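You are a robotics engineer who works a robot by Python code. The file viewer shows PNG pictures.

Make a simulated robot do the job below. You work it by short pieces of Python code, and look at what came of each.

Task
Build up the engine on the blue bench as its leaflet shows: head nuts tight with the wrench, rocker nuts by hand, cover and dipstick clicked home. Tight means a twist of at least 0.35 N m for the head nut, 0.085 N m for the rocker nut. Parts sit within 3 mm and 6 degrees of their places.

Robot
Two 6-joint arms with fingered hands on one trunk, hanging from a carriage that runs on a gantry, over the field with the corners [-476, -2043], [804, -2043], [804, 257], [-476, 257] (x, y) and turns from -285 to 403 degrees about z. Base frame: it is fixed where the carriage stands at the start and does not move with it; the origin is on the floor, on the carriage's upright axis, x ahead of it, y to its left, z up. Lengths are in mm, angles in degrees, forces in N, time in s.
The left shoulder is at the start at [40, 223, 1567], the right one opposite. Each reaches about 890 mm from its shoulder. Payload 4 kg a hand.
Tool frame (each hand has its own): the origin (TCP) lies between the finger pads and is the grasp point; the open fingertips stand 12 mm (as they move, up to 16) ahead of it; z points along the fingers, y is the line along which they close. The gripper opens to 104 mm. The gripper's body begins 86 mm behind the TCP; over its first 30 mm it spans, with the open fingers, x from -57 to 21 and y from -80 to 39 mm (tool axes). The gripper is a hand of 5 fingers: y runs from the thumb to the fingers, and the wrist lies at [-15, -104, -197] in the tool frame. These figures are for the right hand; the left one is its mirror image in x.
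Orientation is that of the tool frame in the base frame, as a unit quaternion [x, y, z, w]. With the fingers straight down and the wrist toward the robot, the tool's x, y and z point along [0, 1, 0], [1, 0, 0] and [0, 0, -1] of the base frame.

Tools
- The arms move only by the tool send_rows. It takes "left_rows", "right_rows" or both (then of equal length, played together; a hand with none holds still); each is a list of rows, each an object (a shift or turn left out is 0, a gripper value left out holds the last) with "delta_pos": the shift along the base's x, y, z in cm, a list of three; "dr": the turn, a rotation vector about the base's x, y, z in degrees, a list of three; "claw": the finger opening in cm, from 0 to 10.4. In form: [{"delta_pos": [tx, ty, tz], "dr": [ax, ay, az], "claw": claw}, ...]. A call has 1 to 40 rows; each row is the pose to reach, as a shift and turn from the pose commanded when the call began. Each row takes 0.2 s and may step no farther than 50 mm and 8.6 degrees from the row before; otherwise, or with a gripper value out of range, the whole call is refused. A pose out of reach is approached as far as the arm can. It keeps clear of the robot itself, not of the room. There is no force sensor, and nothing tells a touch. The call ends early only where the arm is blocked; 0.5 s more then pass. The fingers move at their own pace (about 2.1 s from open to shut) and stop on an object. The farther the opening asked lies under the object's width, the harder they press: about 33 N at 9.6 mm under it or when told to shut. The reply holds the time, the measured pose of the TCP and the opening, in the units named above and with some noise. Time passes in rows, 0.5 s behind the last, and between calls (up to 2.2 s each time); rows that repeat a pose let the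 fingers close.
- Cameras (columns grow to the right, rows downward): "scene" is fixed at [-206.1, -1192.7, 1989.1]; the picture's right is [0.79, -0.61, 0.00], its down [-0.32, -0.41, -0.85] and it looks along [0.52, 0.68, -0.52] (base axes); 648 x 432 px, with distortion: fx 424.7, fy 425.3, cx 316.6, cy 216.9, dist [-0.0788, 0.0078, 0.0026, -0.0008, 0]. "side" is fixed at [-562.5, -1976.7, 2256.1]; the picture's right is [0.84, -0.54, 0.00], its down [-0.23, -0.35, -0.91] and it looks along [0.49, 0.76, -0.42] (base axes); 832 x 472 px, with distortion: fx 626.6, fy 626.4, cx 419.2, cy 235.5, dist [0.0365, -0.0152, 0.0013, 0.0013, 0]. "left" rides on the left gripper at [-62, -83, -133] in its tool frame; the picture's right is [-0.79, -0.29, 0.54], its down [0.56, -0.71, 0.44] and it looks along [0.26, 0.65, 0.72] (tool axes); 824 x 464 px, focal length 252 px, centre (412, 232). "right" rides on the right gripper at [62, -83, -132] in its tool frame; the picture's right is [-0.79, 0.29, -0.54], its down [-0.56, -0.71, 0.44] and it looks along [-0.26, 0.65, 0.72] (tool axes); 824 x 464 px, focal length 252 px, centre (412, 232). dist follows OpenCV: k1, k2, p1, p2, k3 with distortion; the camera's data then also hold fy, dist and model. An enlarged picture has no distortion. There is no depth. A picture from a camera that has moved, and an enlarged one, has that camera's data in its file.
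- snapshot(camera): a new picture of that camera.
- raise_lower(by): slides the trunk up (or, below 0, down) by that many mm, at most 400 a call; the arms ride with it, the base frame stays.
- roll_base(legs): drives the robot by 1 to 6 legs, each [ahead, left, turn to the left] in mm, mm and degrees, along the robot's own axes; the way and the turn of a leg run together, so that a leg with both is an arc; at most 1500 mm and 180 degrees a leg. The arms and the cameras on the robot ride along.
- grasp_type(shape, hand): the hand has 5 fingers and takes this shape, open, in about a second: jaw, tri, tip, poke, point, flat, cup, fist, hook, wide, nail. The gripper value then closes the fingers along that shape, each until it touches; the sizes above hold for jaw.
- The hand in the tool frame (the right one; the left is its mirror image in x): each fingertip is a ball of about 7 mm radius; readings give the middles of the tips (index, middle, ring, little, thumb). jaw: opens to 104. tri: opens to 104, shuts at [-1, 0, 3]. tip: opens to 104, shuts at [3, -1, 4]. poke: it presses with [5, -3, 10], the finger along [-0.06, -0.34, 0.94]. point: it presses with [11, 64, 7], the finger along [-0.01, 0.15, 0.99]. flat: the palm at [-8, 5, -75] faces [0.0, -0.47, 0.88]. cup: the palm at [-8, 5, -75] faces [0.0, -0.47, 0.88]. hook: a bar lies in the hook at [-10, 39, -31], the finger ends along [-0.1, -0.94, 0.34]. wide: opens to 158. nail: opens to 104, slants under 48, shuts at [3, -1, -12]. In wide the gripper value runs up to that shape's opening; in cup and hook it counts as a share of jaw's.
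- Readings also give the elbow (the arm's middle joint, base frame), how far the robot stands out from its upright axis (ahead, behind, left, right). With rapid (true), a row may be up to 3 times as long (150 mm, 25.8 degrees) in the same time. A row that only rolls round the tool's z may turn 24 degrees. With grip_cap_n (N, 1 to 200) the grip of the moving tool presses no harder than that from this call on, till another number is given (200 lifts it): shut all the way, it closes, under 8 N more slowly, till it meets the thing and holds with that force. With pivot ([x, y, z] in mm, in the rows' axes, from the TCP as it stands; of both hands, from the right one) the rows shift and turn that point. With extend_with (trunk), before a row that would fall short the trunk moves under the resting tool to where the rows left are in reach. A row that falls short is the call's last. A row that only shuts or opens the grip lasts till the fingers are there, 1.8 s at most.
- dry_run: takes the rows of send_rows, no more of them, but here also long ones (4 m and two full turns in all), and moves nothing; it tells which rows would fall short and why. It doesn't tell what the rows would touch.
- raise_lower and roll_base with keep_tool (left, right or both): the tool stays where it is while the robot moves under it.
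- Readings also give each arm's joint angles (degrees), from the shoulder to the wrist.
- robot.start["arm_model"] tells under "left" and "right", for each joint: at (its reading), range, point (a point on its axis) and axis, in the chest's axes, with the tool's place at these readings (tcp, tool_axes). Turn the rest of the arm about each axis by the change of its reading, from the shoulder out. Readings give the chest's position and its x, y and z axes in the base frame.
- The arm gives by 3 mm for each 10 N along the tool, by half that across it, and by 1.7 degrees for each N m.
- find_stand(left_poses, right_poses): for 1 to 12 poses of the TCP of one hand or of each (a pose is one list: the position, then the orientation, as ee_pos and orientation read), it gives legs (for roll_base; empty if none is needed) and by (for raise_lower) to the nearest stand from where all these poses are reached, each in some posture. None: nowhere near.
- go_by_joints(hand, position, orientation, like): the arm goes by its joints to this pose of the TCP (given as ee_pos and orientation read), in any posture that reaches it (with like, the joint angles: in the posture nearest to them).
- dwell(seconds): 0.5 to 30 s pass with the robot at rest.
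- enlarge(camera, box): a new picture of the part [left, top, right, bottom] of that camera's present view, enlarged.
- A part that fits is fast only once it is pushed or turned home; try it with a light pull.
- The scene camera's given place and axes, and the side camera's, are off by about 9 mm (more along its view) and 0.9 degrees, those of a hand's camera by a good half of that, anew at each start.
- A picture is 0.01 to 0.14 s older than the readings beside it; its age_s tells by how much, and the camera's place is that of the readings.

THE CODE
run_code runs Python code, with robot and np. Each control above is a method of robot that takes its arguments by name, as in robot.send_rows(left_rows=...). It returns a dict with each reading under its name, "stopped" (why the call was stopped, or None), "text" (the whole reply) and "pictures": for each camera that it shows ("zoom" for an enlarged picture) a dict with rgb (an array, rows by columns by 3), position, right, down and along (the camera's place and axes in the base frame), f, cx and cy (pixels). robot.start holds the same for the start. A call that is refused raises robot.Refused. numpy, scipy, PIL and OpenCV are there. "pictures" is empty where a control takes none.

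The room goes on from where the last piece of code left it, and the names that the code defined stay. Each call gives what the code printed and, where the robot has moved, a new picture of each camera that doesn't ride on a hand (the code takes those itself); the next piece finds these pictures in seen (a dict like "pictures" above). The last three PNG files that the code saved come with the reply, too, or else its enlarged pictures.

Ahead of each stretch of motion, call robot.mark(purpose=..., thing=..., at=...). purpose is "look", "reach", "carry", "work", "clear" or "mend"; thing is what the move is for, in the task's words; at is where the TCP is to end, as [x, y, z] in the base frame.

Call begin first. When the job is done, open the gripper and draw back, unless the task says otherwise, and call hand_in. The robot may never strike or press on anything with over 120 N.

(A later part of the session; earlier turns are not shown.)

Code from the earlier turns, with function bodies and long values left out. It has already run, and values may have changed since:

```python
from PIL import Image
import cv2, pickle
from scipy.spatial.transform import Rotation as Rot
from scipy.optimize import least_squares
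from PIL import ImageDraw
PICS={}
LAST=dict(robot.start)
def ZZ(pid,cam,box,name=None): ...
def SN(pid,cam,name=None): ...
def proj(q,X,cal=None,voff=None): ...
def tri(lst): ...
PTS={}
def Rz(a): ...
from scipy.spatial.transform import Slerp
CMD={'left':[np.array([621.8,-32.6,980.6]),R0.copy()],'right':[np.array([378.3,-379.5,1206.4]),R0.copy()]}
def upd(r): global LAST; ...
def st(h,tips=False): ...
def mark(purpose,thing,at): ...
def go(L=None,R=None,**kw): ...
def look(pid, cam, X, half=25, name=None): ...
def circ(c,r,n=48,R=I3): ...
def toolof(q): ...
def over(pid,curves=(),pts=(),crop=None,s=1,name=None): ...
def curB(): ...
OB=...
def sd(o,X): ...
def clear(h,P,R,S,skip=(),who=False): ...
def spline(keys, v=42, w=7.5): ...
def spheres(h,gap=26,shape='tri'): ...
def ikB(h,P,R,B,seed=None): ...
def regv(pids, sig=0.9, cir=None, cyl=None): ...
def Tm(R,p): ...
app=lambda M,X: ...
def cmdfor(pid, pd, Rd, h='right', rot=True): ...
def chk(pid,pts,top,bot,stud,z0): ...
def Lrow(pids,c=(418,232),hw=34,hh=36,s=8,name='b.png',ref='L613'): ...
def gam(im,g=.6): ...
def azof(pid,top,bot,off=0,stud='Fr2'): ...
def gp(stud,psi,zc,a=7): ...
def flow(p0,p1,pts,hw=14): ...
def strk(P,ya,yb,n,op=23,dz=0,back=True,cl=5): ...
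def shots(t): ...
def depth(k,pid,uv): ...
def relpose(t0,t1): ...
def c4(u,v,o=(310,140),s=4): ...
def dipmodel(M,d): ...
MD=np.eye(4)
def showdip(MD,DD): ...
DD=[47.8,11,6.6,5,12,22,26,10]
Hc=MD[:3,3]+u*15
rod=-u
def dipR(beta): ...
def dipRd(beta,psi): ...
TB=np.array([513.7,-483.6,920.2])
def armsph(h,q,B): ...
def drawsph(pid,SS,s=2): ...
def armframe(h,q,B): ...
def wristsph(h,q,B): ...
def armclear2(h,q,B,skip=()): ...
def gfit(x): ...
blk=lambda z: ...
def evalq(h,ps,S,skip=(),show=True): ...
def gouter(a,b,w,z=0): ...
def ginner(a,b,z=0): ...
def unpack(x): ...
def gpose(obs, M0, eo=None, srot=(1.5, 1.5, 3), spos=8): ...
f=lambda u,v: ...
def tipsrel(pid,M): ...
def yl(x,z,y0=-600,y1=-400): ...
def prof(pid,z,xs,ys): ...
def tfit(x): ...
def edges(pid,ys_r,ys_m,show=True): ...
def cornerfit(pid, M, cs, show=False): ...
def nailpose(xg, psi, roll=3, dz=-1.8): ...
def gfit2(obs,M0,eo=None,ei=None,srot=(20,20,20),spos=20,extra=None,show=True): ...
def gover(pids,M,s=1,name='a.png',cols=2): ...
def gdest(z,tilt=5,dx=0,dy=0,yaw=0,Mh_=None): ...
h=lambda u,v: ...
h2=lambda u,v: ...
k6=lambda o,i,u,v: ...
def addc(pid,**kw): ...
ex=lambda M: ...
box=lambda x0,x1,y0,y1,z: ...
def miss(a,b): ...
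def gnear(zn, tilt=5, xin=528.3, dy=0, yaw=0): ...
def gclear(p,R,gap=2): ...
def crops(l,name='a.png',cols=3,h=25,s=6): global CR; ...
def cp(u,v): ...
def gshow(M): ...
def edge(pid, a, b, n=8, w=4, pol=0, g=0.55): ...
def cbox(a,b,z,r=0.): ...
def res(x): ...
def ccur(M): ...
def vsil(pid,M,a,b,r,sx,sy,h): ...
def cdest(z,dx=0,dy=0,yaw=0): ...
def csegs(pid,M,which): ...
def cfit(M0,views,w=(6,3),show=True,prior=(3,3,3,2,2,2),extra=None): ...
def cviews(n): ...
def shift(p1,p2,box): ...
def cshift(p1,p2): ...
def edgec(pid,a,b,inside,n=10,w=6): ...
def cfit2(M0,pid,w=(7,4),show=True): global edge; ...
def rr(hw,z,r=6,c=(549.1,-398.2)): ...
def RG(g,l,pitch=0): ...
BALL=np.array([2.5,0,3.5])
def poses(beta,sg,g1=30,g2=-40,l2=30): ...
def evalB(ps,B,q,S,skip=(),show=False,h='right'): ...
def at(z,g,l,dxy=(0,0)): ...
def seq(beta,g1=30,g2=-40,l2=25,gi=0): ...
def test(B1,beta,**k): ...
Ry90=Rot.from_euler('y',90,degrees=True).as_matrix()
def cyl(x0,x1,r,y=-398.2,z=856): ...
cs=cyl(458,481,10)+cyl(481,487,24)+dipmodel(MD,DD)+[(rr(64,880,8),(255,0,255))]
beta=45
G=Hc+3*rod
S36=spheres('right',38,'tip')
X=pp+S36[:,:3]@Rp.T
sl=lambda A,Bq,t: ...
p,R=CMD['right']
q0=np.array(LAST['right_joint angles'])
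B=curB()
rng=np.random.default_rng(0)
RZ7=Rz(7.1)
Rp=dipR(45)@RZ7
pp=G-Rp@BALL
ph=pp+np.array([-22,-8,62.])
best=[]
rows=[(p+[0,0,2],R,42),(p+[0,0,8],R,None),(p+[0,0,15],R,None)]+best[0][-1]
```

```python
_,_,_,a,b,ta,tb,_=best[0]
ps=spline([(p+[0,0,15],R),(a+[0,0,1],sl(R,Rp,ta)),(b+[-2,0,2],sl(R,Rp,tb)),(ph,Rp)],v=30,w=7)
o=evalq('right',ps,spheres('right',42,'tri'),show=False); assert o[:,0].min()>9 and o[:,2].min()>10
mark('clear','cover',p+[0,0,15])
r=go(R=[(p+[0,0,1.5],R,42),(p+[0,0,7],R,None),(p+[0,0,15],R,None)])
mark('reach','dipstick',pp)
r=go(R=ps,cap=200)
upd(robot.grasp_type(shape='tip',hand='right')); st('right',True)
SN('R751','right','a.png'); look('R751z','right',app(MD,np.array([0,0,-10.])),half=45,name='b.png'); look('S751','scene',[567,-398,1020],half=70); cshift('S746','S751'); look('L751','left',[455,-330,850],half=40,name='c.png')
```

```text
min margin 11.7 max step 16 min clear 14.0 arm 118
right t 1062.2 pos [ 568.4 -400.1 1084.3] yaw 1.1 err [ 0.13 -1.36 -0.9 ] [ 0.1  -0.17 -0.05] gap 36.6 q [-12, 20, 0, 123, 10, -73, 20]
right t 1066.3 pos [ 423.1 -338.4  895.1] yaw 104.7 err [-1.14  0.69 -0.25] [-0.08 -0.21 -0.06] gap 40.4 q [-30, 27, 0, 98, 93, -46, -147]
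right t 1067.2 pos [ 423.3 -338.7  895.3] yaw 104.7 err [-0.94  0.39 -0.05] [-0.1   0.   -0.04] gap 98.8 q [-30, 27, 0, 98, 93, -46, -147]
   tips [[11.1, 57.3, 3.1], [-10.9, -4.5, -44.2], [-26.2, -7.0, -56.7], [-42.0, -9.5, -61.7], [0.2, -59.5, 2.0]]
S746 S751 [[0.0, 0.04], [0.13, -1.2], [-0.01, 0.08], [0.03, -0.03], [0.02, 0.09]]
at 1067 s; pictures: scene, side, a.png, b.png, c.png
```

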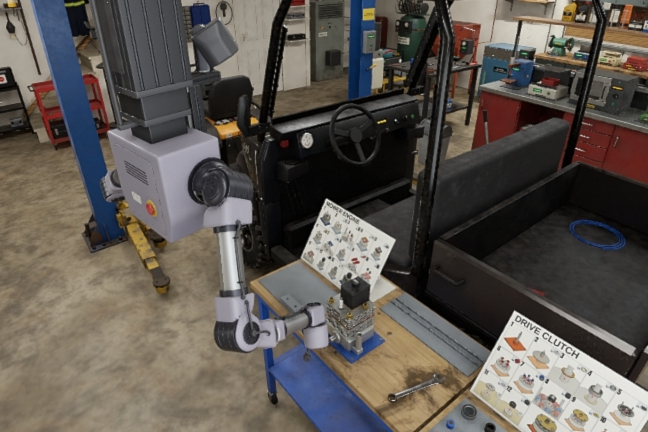

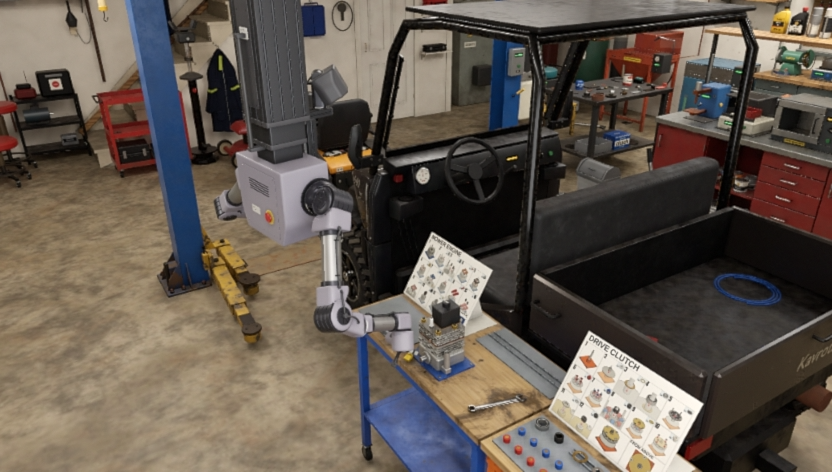

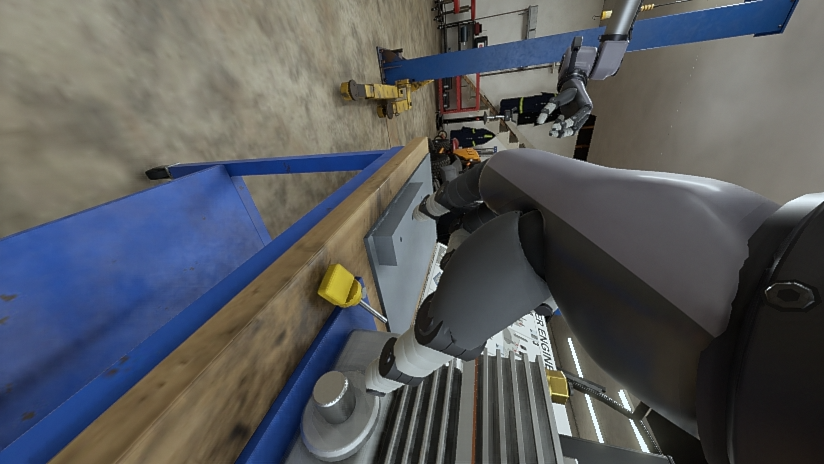

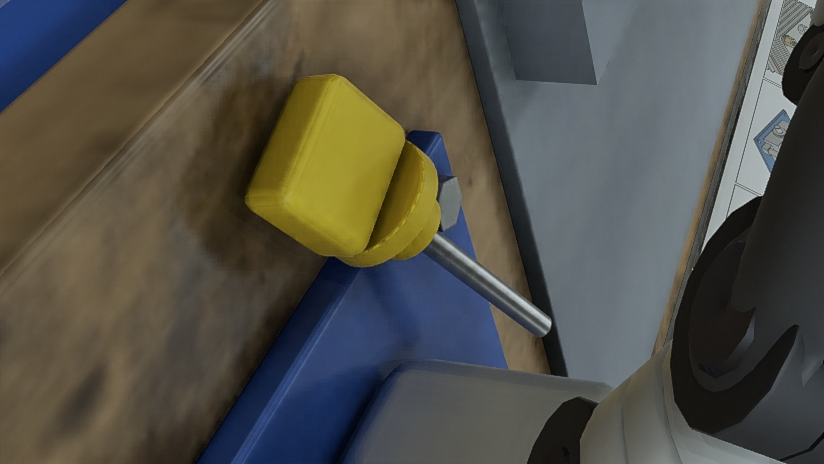

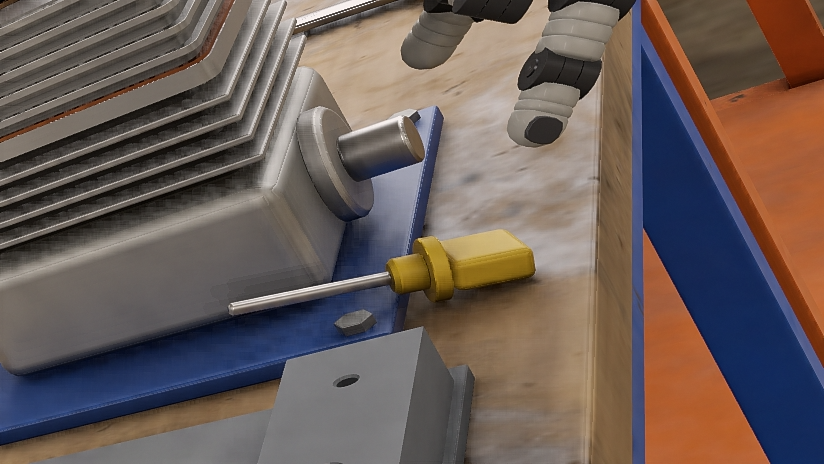

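```python
from scipy.spatial import ConvexHull
def dparts(d):
    rodL,plugL,plugR,colL,colR,hL,hW,hT,rb,rodR=d
    th=np.linspace(0,2*np.pi,48,endpoint=False); C=lambda z,r:np.c_[r*np.cos(th),r*np.sin(th),z+0*th]
    P={'rod':np.r_[C(-plugL-rodL+.6,rodR),C(-plugL-rodL,rodR-.6),C(-plugL,rodR)],'plug':np.r_[C(-plugL,plugR-1.2),C(-plugL+1.2,plugR),C(0,plugR)],'col':np.r_[C(0,colR-.4),C(.4,colR),C(colL-.4,colR),C(colL,colR-.4)]}
    u=rng0; cs=np.array([[sx*(hT/2-rb),sy*(hW/2-rb),z] for sx in(1,-1) for sy in(1,-1) for z in(colL+rb-.5,colL+hL-rb)])
    P['h']=(cs[:,None]+rb*u[None]).reshape(-1,3); return P
i_=np.arange(120)+.5; ph_=np.arccos(1-2*i_/120); rng0=np.c_[np.cos(i_*2.39996)*np.sin(ph_),np.sin(i_*2.39996)*np.sin(ph_),np.cos(ph_)]
def hulls(pid,M,d,names=('plug','col','h')):
    P=dparts(d); out=[]
    for k in names:
        uv=proj(pid,app(M,P[k])); out.append((uv,ConvexHull(uv)))
    return out
def sdhull(H,pts): return np.min([(pts@h.equations[:,:2].T+h.equations[:,2]).max(1) for uv,h in H],0)
def ymask(pid):
    I=cv2.GaussianBlur(PICS[pid]['rgb'],(0,0),.8).astype(float); r,g,b=I[...,0],I[...,1],I[...,2]
    return (np.minimum(r,g*1.2)-b)/(r+12)
def ycont(pid,M,d,th=.62,maxd=10,step=5):
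    Y=cv2.resize(ymask(pid).astype(np.float32),None,fx=2,fy=2,interpolation=cv2.INTER_LINEAR); cs,_=cv2.findContours((Y>th).astype(np.uint8),cv2.RETR_EXTERNAL,cv2.CHAIN_APPROX_NONE)
    pts=np.concatenate([c[:,0] for c in cs if len(c)>60])[::step*2]/2.+.25; s=sdhull(hulls(pid,M,d),pts); return pts[np.abs(s)<maxd]
def dover(pid,M,d,pts=None,s=1,crop=None):
    I=over(pid,[],s=s,crop=crop); D=ImageDraw.Draw(I); o=np.array(crop[:2]) if crop is not None else 0
    for uv,h in hulls(pid,M,d,('rod','plug','col','h')):
        V=(uv[h.vertices]-o)*s; V=np.r_[V,V[:1]]
        for a,b in zip(V[:-1],V[1:]):
            for t in np.linspace(0,1,max(2,int(np.linalg.norm(a-b)/3))): D.point(tuple(np.floor(a+(b-a)*t)),fill=(0,255,255))
    if pts is not None:
        for u in (pts-o)*s: D.rectangle([u[0]-1,u[1]-1,u[0],u[1]],fill=(255,0,0))
    return np.array(I)
D2=[47.8,11,6.6,5,12,22,26,10,2,2.2]
c1=ycont('R751z',MD,D2,maxd=20); c2=ycont('L751',MD,D2,th=.55)
Image.fromarray(np.vstack([dover('R751z',MD,D2,c1,s=2,crop=(200,40,600,360)),dover('L751',MD,D2,c2,s=2,crop=(200,180,600,360))])).save('a.png')
```

```text
at 1067 s; pictures: a.png
```

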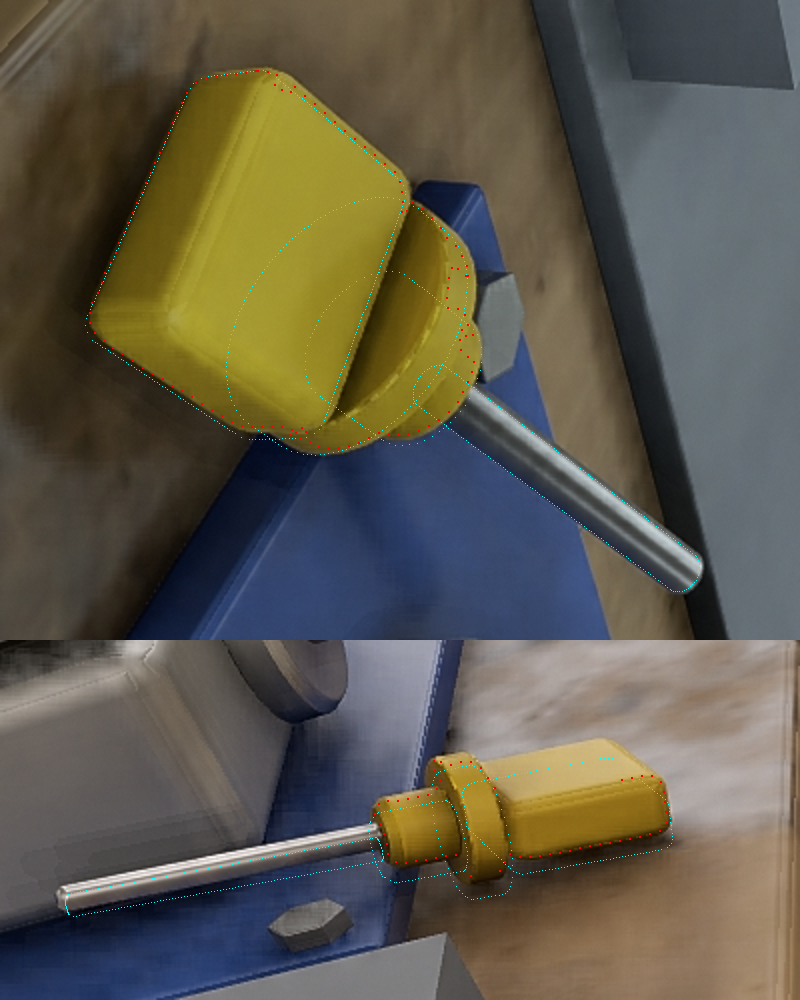

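```python
print(proj('L751',PTS['bFL']),proj('L751',PTS['HH']),proj('L751',[458,-398.2,856]),proj('R751z',PTS['bFL']))
addc('L751',bFL=(355,319),HH=(346.5,380.5)); regv(['L751'],sig=1.5)
print(proj('L751',PTS['bFL']),proj('L751',PTS['HH']),proj('L751',[458,-398.2,856]))
def dsil(pid,M,d,names,step=9,w=4,excl=None):
    # edge points along the model's silhouette, found by the strongest colour gradient
    from scipy.ndimage import map_coordinates
    I=(PICS[pid]['rgb']/255.)**.6; H=hulls(pid,M,d,('rod','plug','col','h')); out=[]; t=np.linspace(-w,w,8*w+1)
    for nm,(uv,h) in zip(('rod','plug','col','h'),H):
        if nm not in names: continue
        V=uv[h.vertices]; V=np.r_[V,V[:1]]; L=np.r_[0,np.cumsum(np.linalg.norm(np.diff(V,axis=0),axis=1))]
        f=lambda s:np.array([np.interp(s%L[-1],L,V[:,0]),np.interp(s%L[-1],L,V[:,1])])
        for s in np.arange(0,L[-1],step):
            c=f(s); dd=f(s+2)-f(s-2); dd/=np.linalg.norm(dd); nn=np.array([dd[1],-dd[0]])
            if sdhull([x for x in H if x[1] is not h],c[None])[0]<w+1: continue
            if excl is not None and excl(c): continue
            if not(w<c[0]<I.shape[1]-w and w<c[1]<I.shape[0]-w): continue
            pr=0
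            for k in(-1.5,0,1.5):
                P=c+k*dd+t[:,None]*nn-.5; pr=pr+np.stack([map_coordinates(I[:,:,j],[P[:,1],P[:,0]],order=1,mode='nearest') for j in range(3)],1)
            m=np.convolve(np.linalg.norm(np.gradient(pr,axis=0),axis=1),np.ones(7)/7,'same')
            if m.max()>.03: out.append(c+t[np.argmax(m)]*nn)
    return np.array(out)
def dfit(M0,d0,views,w=(5,3),dims=False,prior=(3,3,3,4,4,4),show=True,extra=None):
    M,d=M0,np.array(d0,float)
    for ww in w:
        obs={p:dsil(p,M,d,v.get('names',('rod','plug','col','h')),w=ww,excl=v.get('excl')) for p,v in views.items()}
        def un(x): return Tm(Rot.from_rotvec(np.radians(x[3:6])).as_matrix()@M0[:3,:3],M0[:3,3]+x[:3]),(np.array(d0)+x[6:] if dims else np.array(d0,float))
        def res(x):
            Mx,dx=un(x); o=[x[:6]/np.array(prior),x[6:]/.7]
            for p,pts in obs.items(): o.append(sdhull(hulls(p,Mx,dx,('rod','plug','col','h')),pts))
            if extra: o.append(np.atleast_1d(extra(Mx)))
            return np.concatenate(o)
        s=least_squares(res,np.zeros(16 if dims else 6),loss='cauchy',f_scale=.8,diff_step=None,x_scale=1.); M,d=un(s.x)
    if show: print('d',s.x[:6].round(2),'sd',np.sqrt(np.diag(np.linalg.inv(s.jac.T@s.jac)))[:6].round(2),'n',{p:len(v) for p,v in obs.items()},'med',np.median(np.abs(s.fun[len(s.x):])).round(2),'dims',d.round(2))
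    return M,d,obs
M1,D3,obs=dfit(MD,D2,{'R751z':{},'L751':{}},w=(5,3,2),dims=True)
Image.fromarray(np.vstack([dover('R751z',M1,D3,obs['R751z'],s=2,crop=(200,40,600,360)),dover('L751',M1,D3,obs['L751'],s=2,crop=(200,180,600,360))])).save('a.png'); print(M1)
```

```text
[354.09 324.56] [348.47 386.85] [412.95 143.61] [448.83 205.61]
L751 off [ 0.06  0.56 -1.31] [0.04 0.   0.04] res [-1.2 -0.   1.1  0.2]
[353.55 318.94] [347.76 380.79] [412.56 138.17]
d [ 0.13  0.13  0.73 -0.16  1.21  0.05] sd [0.2  0.09 0.07 0.49 0.21 0.18] n {'R751z': 92, 'L751': 75} med 0.37 dims [49.77  9.87  6.56  4.76 11.98 22.83 25.76 11.19  2.07  2.31]
[[  -0.23   -0.34   -0.91  457.82]
 [  -0.09    0.94   -0.33 -326.51]
 [   0.97    0.     -0.25  833.09]
 [   0.      0.      0.      1.  ]]
at 1067 s; pictures: a.png
```

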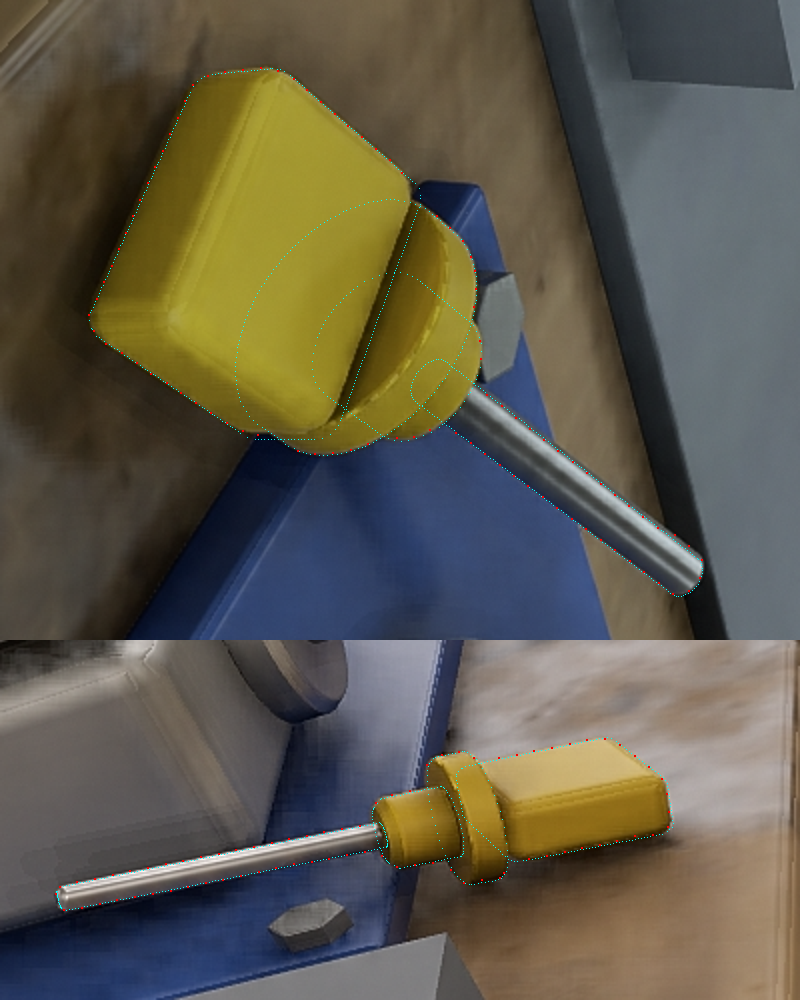

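```python
MD1=M1.copy(); G=app(MD1,np.array([0,0,13.5])); print(G)
pp=G-Rp@BALL; p,R=CMD['right']; pc,Rc=cmdfor('R751z',pp,Rp); print(pp,pc,toolof('R751z')[0])
fs=[.06,.17,.32,.48,.63,.76,.85]; rows=[(p+(pc-p)*f,Rc,40) for f in fs]
for i,(pi_,Ri,_) in enumerate(rows): print(pi_.round(1),clear('right',pi_,Ri,spheres('right',max(40,104-9*(i+.5)),'tip'),who=True))
r=go(R=rows); st('right',True)
SN('R752','right'); look('R752z','right',app(MD1,np.array([0,0,-10.])),half=42,name='a.png'); look('L752','left',[455,-330,850],half=40,name='b.png')
```

```text
[ 445.51 -330.93  829.72]
[ 444.94 -331.46  833.95] [ 445.6  -331.3   833.21] [ 423.58 -339.25  896.09]
[ 425.5 -338.6  891.6] (np.float64(16.4), 'crank')
[ 427.9 -337.8  884.8] (np.float64(12.2), 'crank')
[ 431.1 -336.6  875.5] (np.float64(8.2), 'crank')
[ 434.5 -335.3  865.5] (np.float64(7.8), 'crank')
[ 437.7 -334.2  856.2] (np.float64(10.3), 'crank')
[ 440.5 -333.2  848.1] (np.float64(10.9), 'crank')
[ 442.4 -332.5  842.5] (np.float64(9.0), 'bench')
right t 1069.1 pos [ 443.9 -332.1  841.1] yaw 104.8 err [ 1.51  0.37 -1.43] [-0.05  0.02 -0.03] gap 41.2 q [-20, 21, 0, 82, 94, -50, -157]
right t 1069.1 pos [ 443.9 -332.1  841.1] yaw 104.8 err [ 1.51  0.37 -1.43] [-0.05  0.02 -0.03] gap 41.2 q [-20, 21, 0, 82, 94, -50, -157]
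   tips [[7.9, 24.6, 4.4], [-9.6, -3.8, -48.0], [-26.7, -7.4, -55.0], [-42.0, -9.5, -61.7], [-0.2, -27.1, 3.2]]
at 1069 s; pictures: scene, side, a.png, b.png
```

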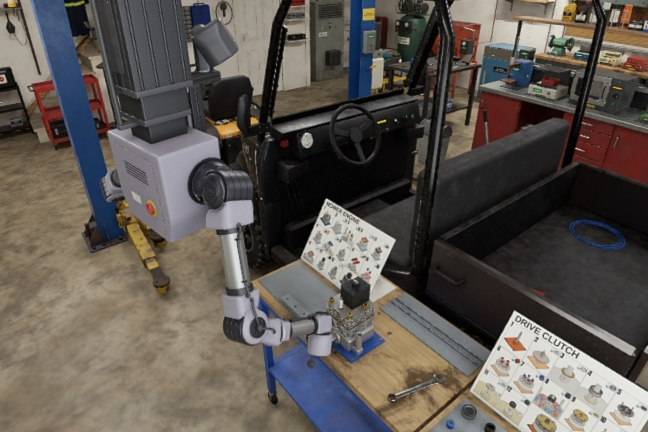

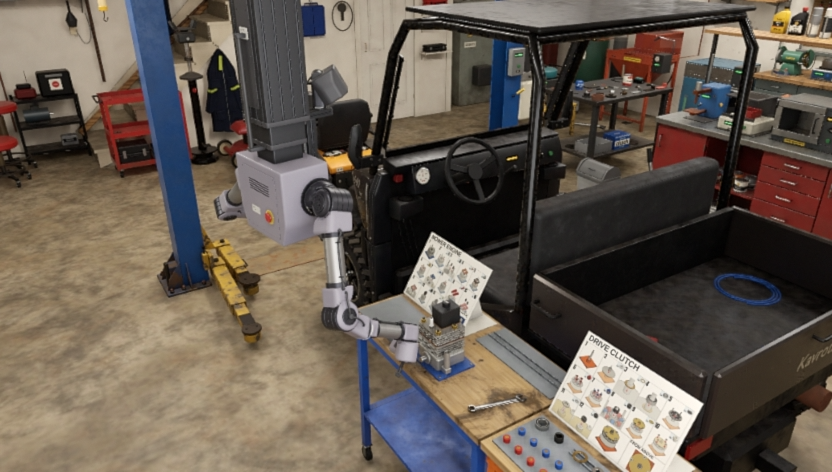

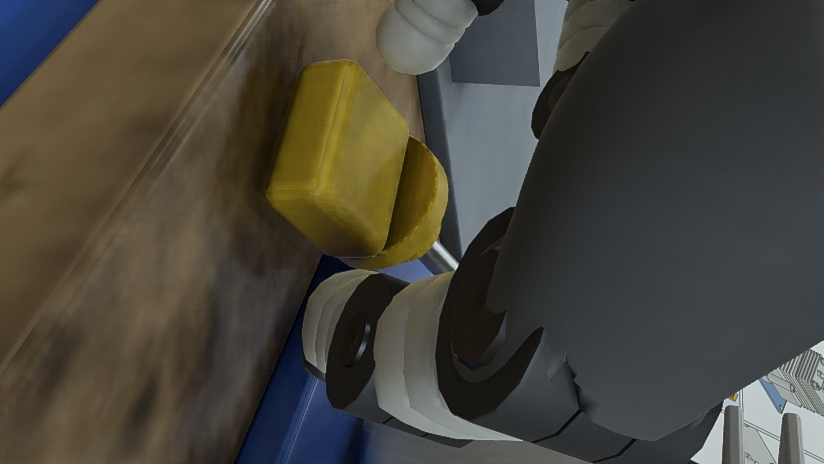

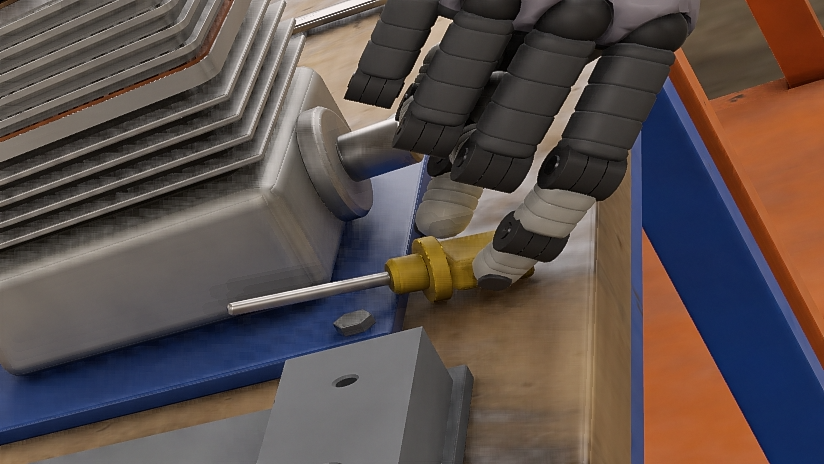

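```python
def near_fing(pid,th=14):
    I=PICS[pid]['rgb'].astype(float); return None
ex=lambda c:(c[1]>258) or (c[0]>452)
M2,_,obs=dfit(MD1,D3,{'R752z':{'names':('col','h'),'excl':ex}},w=(8,4,2),prior=(2,2,2,.3,.3,.3))
Image.fromarray(dover('R752z',M2,D3,obs['R752z'],s=3,crop=(230,30,500,300))).save('a.png')
pt,Rt=toolof('R752z'); Tt=MD1@np.linalg.inv(M2)@Tm(Rt,pt); pt2,Rt2=Tt[:3,3],Tt[:3,:3]; print(pt,pt2)
for t in (LAST['right_fingertips'][0],LAST['right_fingertips'][4]): X=pt2+Rt2@np.array(t); print(X,app(np.linalg.inv(MD1),X),proj('L752',X))
TI,TT=np.array([7,17,4.3]),np.array([0,-20,3.2]); dl=(TI-TT)/np.linalg.norm(TI-TT); BALL=(TI+TT)/2
w_=MD1[:3,1]; a_=Rt2@dl; rv=np.cross(a_,w_); Rp2=Rot.from_rotvec(rv/np.linalg.norm(rv)*np.arcsin(np.linalg.norm(rv))).as_matrix()@Rt2; print(np.degrees(rv))
pp=G-Rp2@BALL; print(pp,ikB('right',pp,Rp2,B,seed=LAST['right_joint angles']))
```

```text
d [-0.39 -0.68 -0.   -1.8  -0.23  0.23] sd [0.36 0.46 0.17 0.5  0.43 0.56] n {'R752z': 51} med 0.25 dims [49.77  9.87  6.56  4.76 11.98 22.83 25.76 11.19  2.07  2.31]
[ 442.85 -332.78  842.22] [ 443.26 -332.33  842.1 ]
[ 434.48 -308.31  836.34] [ 6.98 25.05 14.5 ] [498.59 270.9 ]
[ 452.28 -357.53  836.82] [  7.66 -27.29  14.27] [444.93 224.94]
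[ 2.19  0.79 -1.07]
[ 445.2  -330.31  835.02] (np.float64(7.5), array([ -18.,   21.,    0.,   76.,  101.,  -52., -160.]))
at 1069 s; pictures: a.png
```

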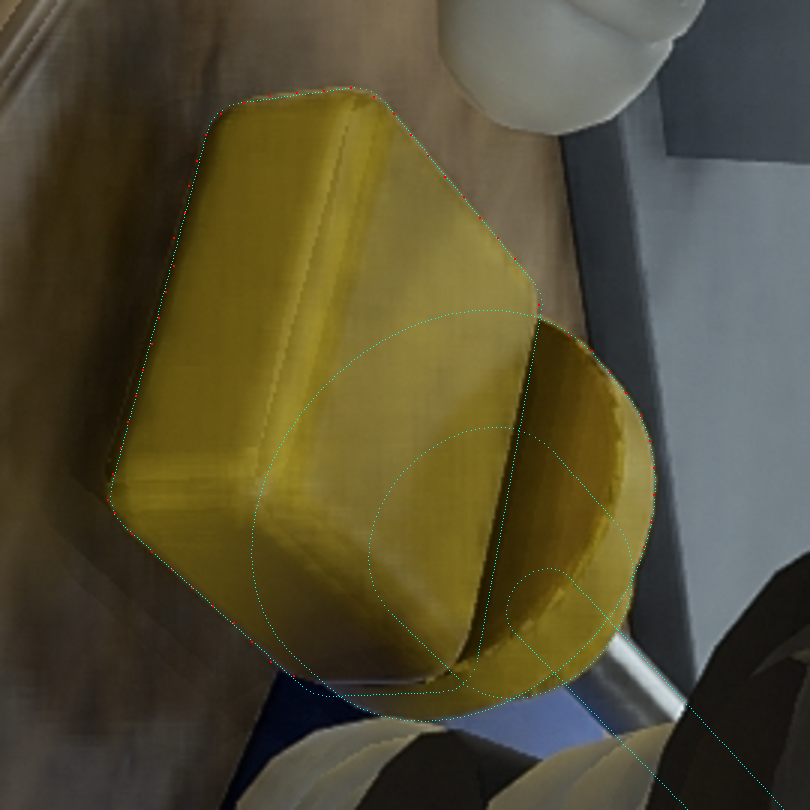

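```python
dR=Rp2@Rt2.T; p,R=CMD['right']; Rc=dR@R; ppn=G-(dR@Rt)@BALL; pc=p+(ppn-(pt+pt2)/2); print(ppn,pc-p)
rows=[(p+(pc-p)*f,sl(R,Rc,min(1,f*1.4)),None) for f in (.4,.75,1)]
r=go(R=rows); st('right',True)
SN('R753','right'); look('R753z','right',app(MD1,np.array([0,0,-10.])),half=42,name='b.png'); look('L753','left',[455,-330,850],half=40,name='c.png')
ex=lambda c:(c[1]>200 and c[0]>300) or (c[0]>400)
pt,Rt=toolof('R753z'); print(pt)
for t in (LAST['right_fingertips'][0],LAST['right_fingertips'][4],TI,TT): X=pt+Rt@np.array(t); print(X,app(np.linalg.inv(MD1),X),proj('L753',X))
Image.fromarray(dover('R753z',MD1,D3,s=3,crop=(230,30,500,300))).save('a.png')
```

```text
[ 445.18 -330.14  834.99] [ 2.12  2.41 -7.16]
right t 1070.1 pos [ 443.6 -330.   835.3] yaw 103.8 err [-0.92  0.06 -0.07] [ 0.19 -0.06  0.1 ] gap 39.8 q [-18, 21, 0, 78, 98, -51, -159]
right t 1070.1 pos [ 443.6 -330.   835.3] yaw 103.8 err [-0.92  0.06 -0.07] [ 0.19 -0.06  0.1 ] gap 39.8 q [-18, 21, 0, 78, 98, -51, -159]
   tips [[8.1, 25.7, 3.8], [-9.0, -4.1, -47.8], [-26.7, -7.4, -55.0], [-42.0, -9.5, -61.7], [-0.1, -27.8, 2.9]]
[ 444.27 -329.17  834.86]
[ 434.9  -304.11  829.88] [ 0.25 28.83 14.35] [505.47 292.18]
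[ 452.85 -355.17  829.26] [  0.   -25.3   14.86] [452.34 244.73]
[ 438.08 -312.26  829.16] [-0.46 20.08 14.3 ] [496.06 285.8 ]
[ 451.13 -347.59  830.  ] [  0.44 -17.58  13.77] [455.72 250.72]
at 1070 s; pictures: scene, side, b.png, c.png, a.png
```

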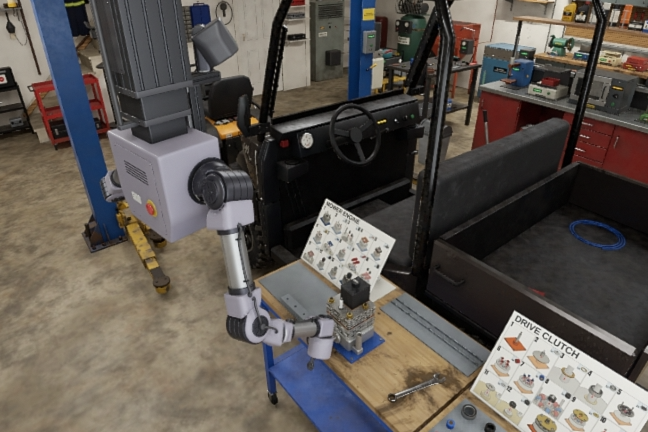

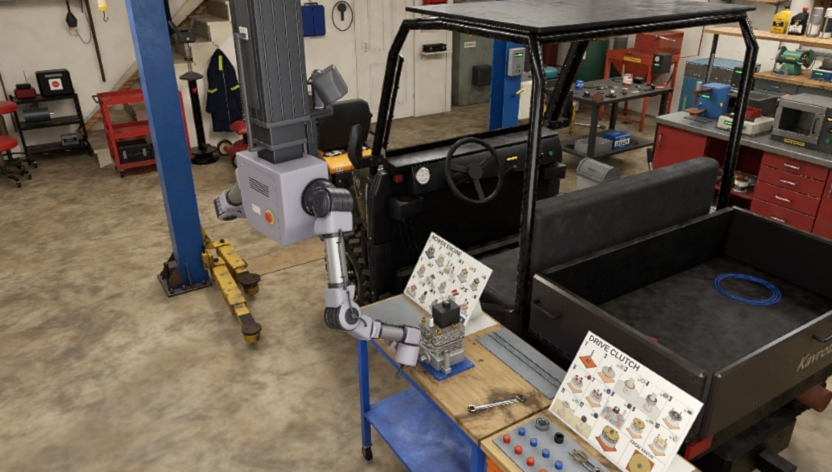

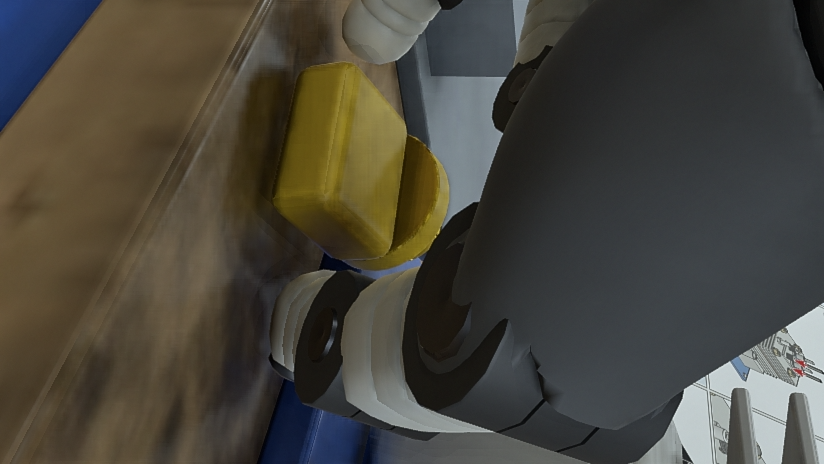

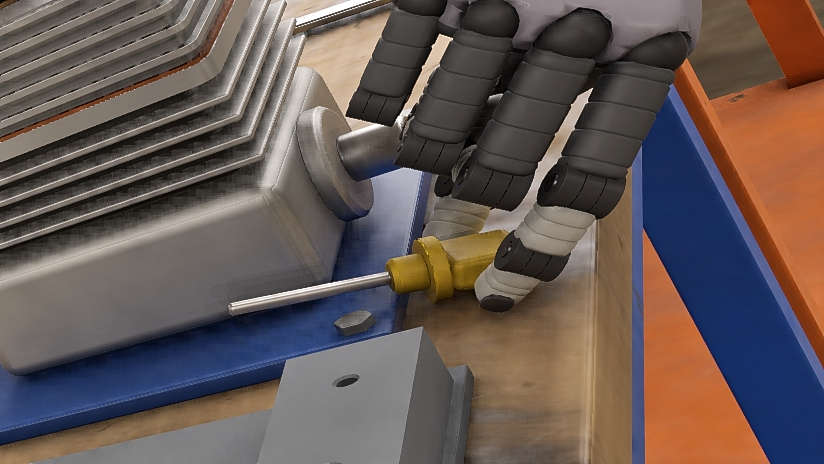

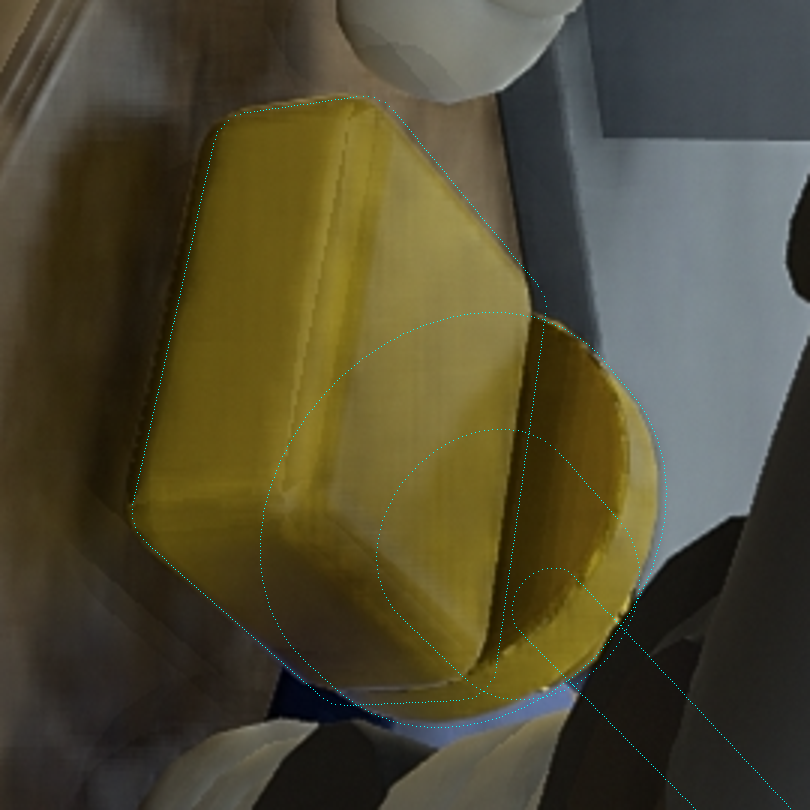

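```python
p,R=CMD['right']
r=go(R=[(p,R,15),(p,R,None)],cap=10); st('right',True)
SN('R754','right'); ZZ('R754z','right',[345,235,485,314],'a.png'); look('L754','left',[455,-330,850],half=40,name='b.png')
```

```text
right t 1071.6 pos [ 443.6 -329.9  835.2] yaw 103.9 err [-0.92  0.16 -0.17] [0.12 0.08 0.21] gap 22.8 q [-18, 21, 0, 78, 98, -51, -159]
right t 1071.6 pos [ 443.6 -329.9  835.2] yaw 103.9 err [-0.92  0.16 -0.17] [0.12 0.08 0.21] gap 22.8 q [-18, 21, 0, 78, 98, -51, -159]
   tips [[7.0, 16.0, 4.3], [-10.1, -4.3, -54.5], [-26.3, -7.1, -61.9], [-41.7, -10.1, -65.7], [-1.6, -18.7, 1.4]]
at 1072 s; pictures: scene, side, a.png, b.png
```

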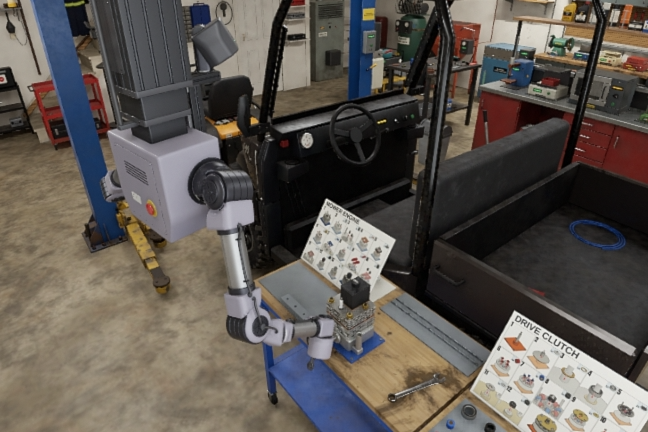

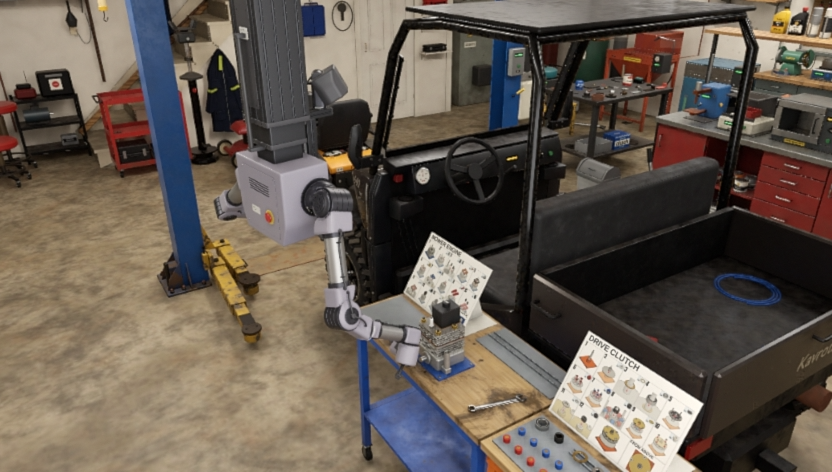

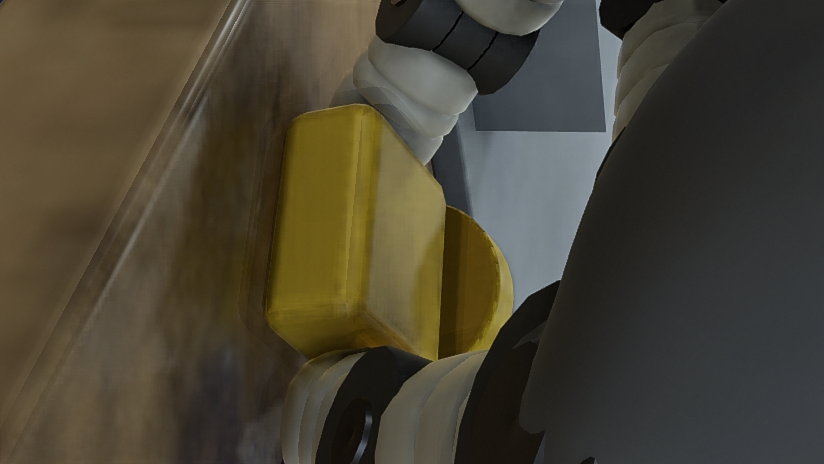

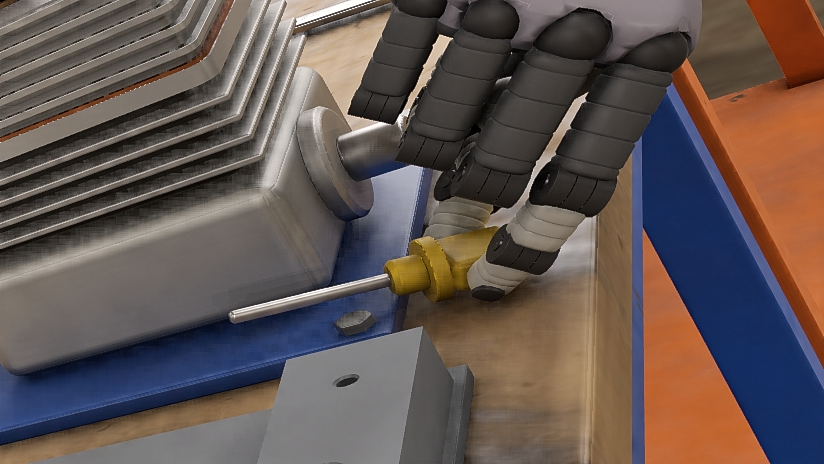

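```python
exR=lambda c:(c[1]>335) or (c[0]>372 and c[1]<170) or (c[0]>500 and c[1]>315) or (335<c[0]<372 and c[1]<110 and False)
exL=lambda c:(c[0]>462)or(c[0]>425 and c[1]<243)
def grid_init(M0,views,d,rng_=6):
    return M0
M3,_,obs=dfit(MD1,D3,{'R754z':{'names':('col','h'),'excl':exR},'L754':{'excl':exL}},w=(12,8,4,2),prior=(3,3,3,8,8,8))
Image.fromarray(np.vstack([dover('R754z',M3,D3,obs['R754z'],s=2,crop=(200,80,600,400)),dover('L754',M3,D3,obs['L754'],s=2,crop=(200,180,600,360))])).save('a.png')
pt,Rt=toolof('R754z'); Mdh=np.linalg.inv(Tm(Rt,pt))@M3; print(Mdh)
for t in (LAST['right_fingertips'][0],LAST['right_fingertips'][4]): print(app(np.linalg.inv(Mdh),np.array(t)))
```

```text
d [-2.24 -1.19  1.41 -5.64  0.33  0.38] sd [0.19 0.21 0.06 0.31 0.25 0.4 ] n {'R754z': 49, 'L754': 44} med 0.49 dims [49.77  9.87  6.56  4.76 11.98 22.83 25.76 11.19  2.07  2.31]
[[-0.52  0.23  0.83 -7.96]
 [ 0.19  0.97 -0.15 -1.39]
 [-0.84  0.07 -0.54  8.03]
 [ 0.    0.    0.    1.  ]]
[-1.36 20.04 11.7 ]
[ -0.96 -15.83  11.51]
at 1072 s; pictures: a.png
```

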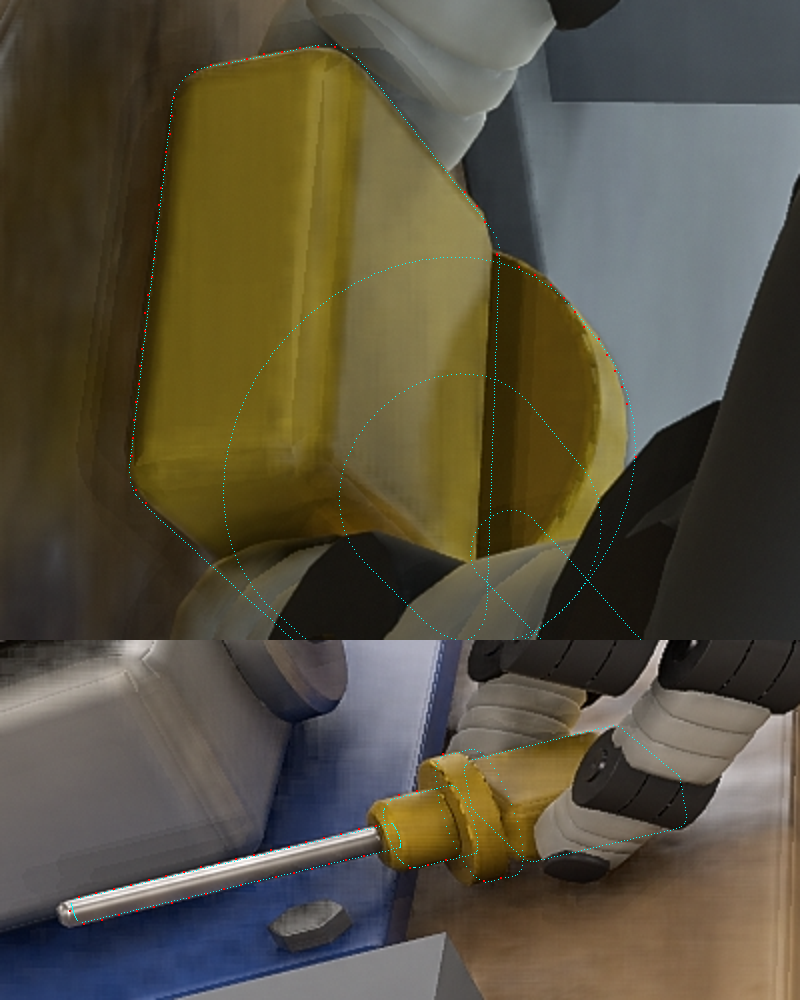

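```python
def dsph(Mh_):
    z=np.r_[np.linspace(-58,-12,10)]; S=[[0,0,zz,2.5] for zz in z]+[[0,0,-5,7],[0,0,2.4,12],[0,7,20,8],[0,-7,20,8]]; S=np.array(S,float); return np.c_[app(Mh_,S[:,:3]),S[:,3]]
def ddest(z,alpha=0,dx=0,dy=0,Mh_=None):
    # dipstick upright over the tube, collar underside at z, handle's width at alpha from x
    T=Tm(Rz(alpha-90),np.array([TB[0]+dx,TB[1]+dy,z]))@np.linalg.inv(Mdh if Mh_ is None else Mh_); return T[:3,3],T[:3,:3]
pi_,Ri=ddest(990); print(pi_,Ri.round(2),RG(0,60.6).round(2))
B=curB(); B1=[B[0]+2,B[1]-80,B[2],B[3]]; Sd=np.r_[spheres('right',23,'tip'),dsph(Mdh)]
for a in (0,10,20,30,35):
    for z in (990,924): p_,R_=ddest(z,a); print(a,z,ikB('right',p_,R_,B1,seed=[-5,41,0,50,131,-61,-45]),clear('right',p_,R_,Sd,skip=('tube',),who=True))
p,R=CMD['right']; q0=np.array(LAST['right_joint angles']); best=[]
for i in range(120):
    e=np.array([rng.uniform(420,450),rng.uniform(-430,-390),rng.uniform(960,1000)]); a=np.array([rng.uniform(400,425),rng.uniform(-380,-340),rng.uniform(880,940)]); ta=rng.uniform(.05,.4)
    ps=spline([(p+[-3,0,14],R),(a,sl(R,Ri,ta)),(e,Ri)],v=30,w=7)
    r,q=evalB(ps[1:],B,q0,Sd); best.append((min(r[0],r[2])-.3*len(ps),r,len(ps),a.round(),e.round(),round(ta,2),q.round(),ps))
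best.sort(key=lambda x:-x[0])
for b in best[:5]: print(b[:-1])
```

```text
[ 516.28 -486.47 1000.72] [[ 0.23  0.97  0.07]
 [ 0.52 -0.19  0.84]
 [ 0.83 -0.15 -0.54]] [[ 0.    1.    0.  ]
 [ 0.49  0.    0.87]
 [ 0.87  0.   -0.49]]
0 990 (np.float64(13.5), array([-29.,  45.,   0., 102.,  96., -23.,  11.])) (np.float64(13.4), 'engine')
0 924 (np.float64(21.2), array([-20.,  36.,   0.,  86., 104., -31.,  -7.])) (np.float64(10.4), 'engine')
10 990 (np.float64(17.2), array([-23.,  46.,   0.,  96., 106., -36.,  -2.])) (np.float64(13.4), 'engine')
10 924 (np.float64(23.5), array([-14.,  37.,   0.,  79., 106., -44., -15.])) (np.float64(10.4), 'engine')
20 990 (np.float64(18.0), array([-16.,  45.,   0.,  89., 107., -49.,  -9.])) (np.float64(13.4), 'engine')
20 924 (np.float64(23.9), array([ -8.,  36.,   0.,  72., 105., -56., -20.])) (np.float64(7.2), 'engine')
30 990 (np.float64(19.5), array([ -9.,  43.,   0.,  83., 105., -63., -14.])) (np.float64(13.4), 'engine')
30 924 (np.float64(25.0), array([ -0.,  35.,   0.,  64., 101., -68., -26.])) (np.float64(3.6), 'engine')
35 990 (np.float64(20.5), array([ -5.,  41.,   0.,  79., 103., -69., -17.])) (np.float64(13.4), 'engine')
35 924 (np.float64(25.7), array([  4.,  33.,   0.,  60.,  98., -74., -29.])) (np.float64(1.9), 'engine')
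(np.float64(1.8999999999999995), (np.float64(8.2), 17, np.float64(10.7), np.float64(129.0)), 21, array([ 403., -349.,  894.]), array([ 428., -396.,  970.]), 0.11, array([-39.,  45.,   0., 103., 117., -18., -13.]))
(np.float64(1.7000000000000002), (np.float64(8.0), 18, np.float64(13.9), np.float64(133.0)), 21, array([ 401., -342.,  893.]), array([ 434., -416.,  981.]), 0.08, array([-40.,  51.,   0., 101., 131., -18., -22.]))
(np.float64(0.6000000000000005), (np.float64(10.0), 13, np.float64(7.2), np.float64(123.0)), 22, array([ 402., -378.,  893.]), array([ 434., -415.,  970.]), 0.08, array([-38.,  48.,   0.,  99., 128., -20., -21.]))
(np.float64(0.3000000000000007), (np.float64(6.9), 17, np.float64(8.6), np.float64(128.0)), 22, array([ 400., -363.,  905.]), array([ 437., -428.,  982.]), 0.08, array([-40.,  53.,   0.,  99., 138., -20., -27.]))
(np.float64(0.2999999999999998), (np.float64(8.7), 16, np.float64(6.6), np.float64(127.0)), 21, array([ 405., -351.,  891.]), array([ 439., -407.,  974.]), 0.11, array([-38.,  47.,   0., 102., 121., -19., -14.]))
at 1072 s; pictures: none, as the robot has not moved
```

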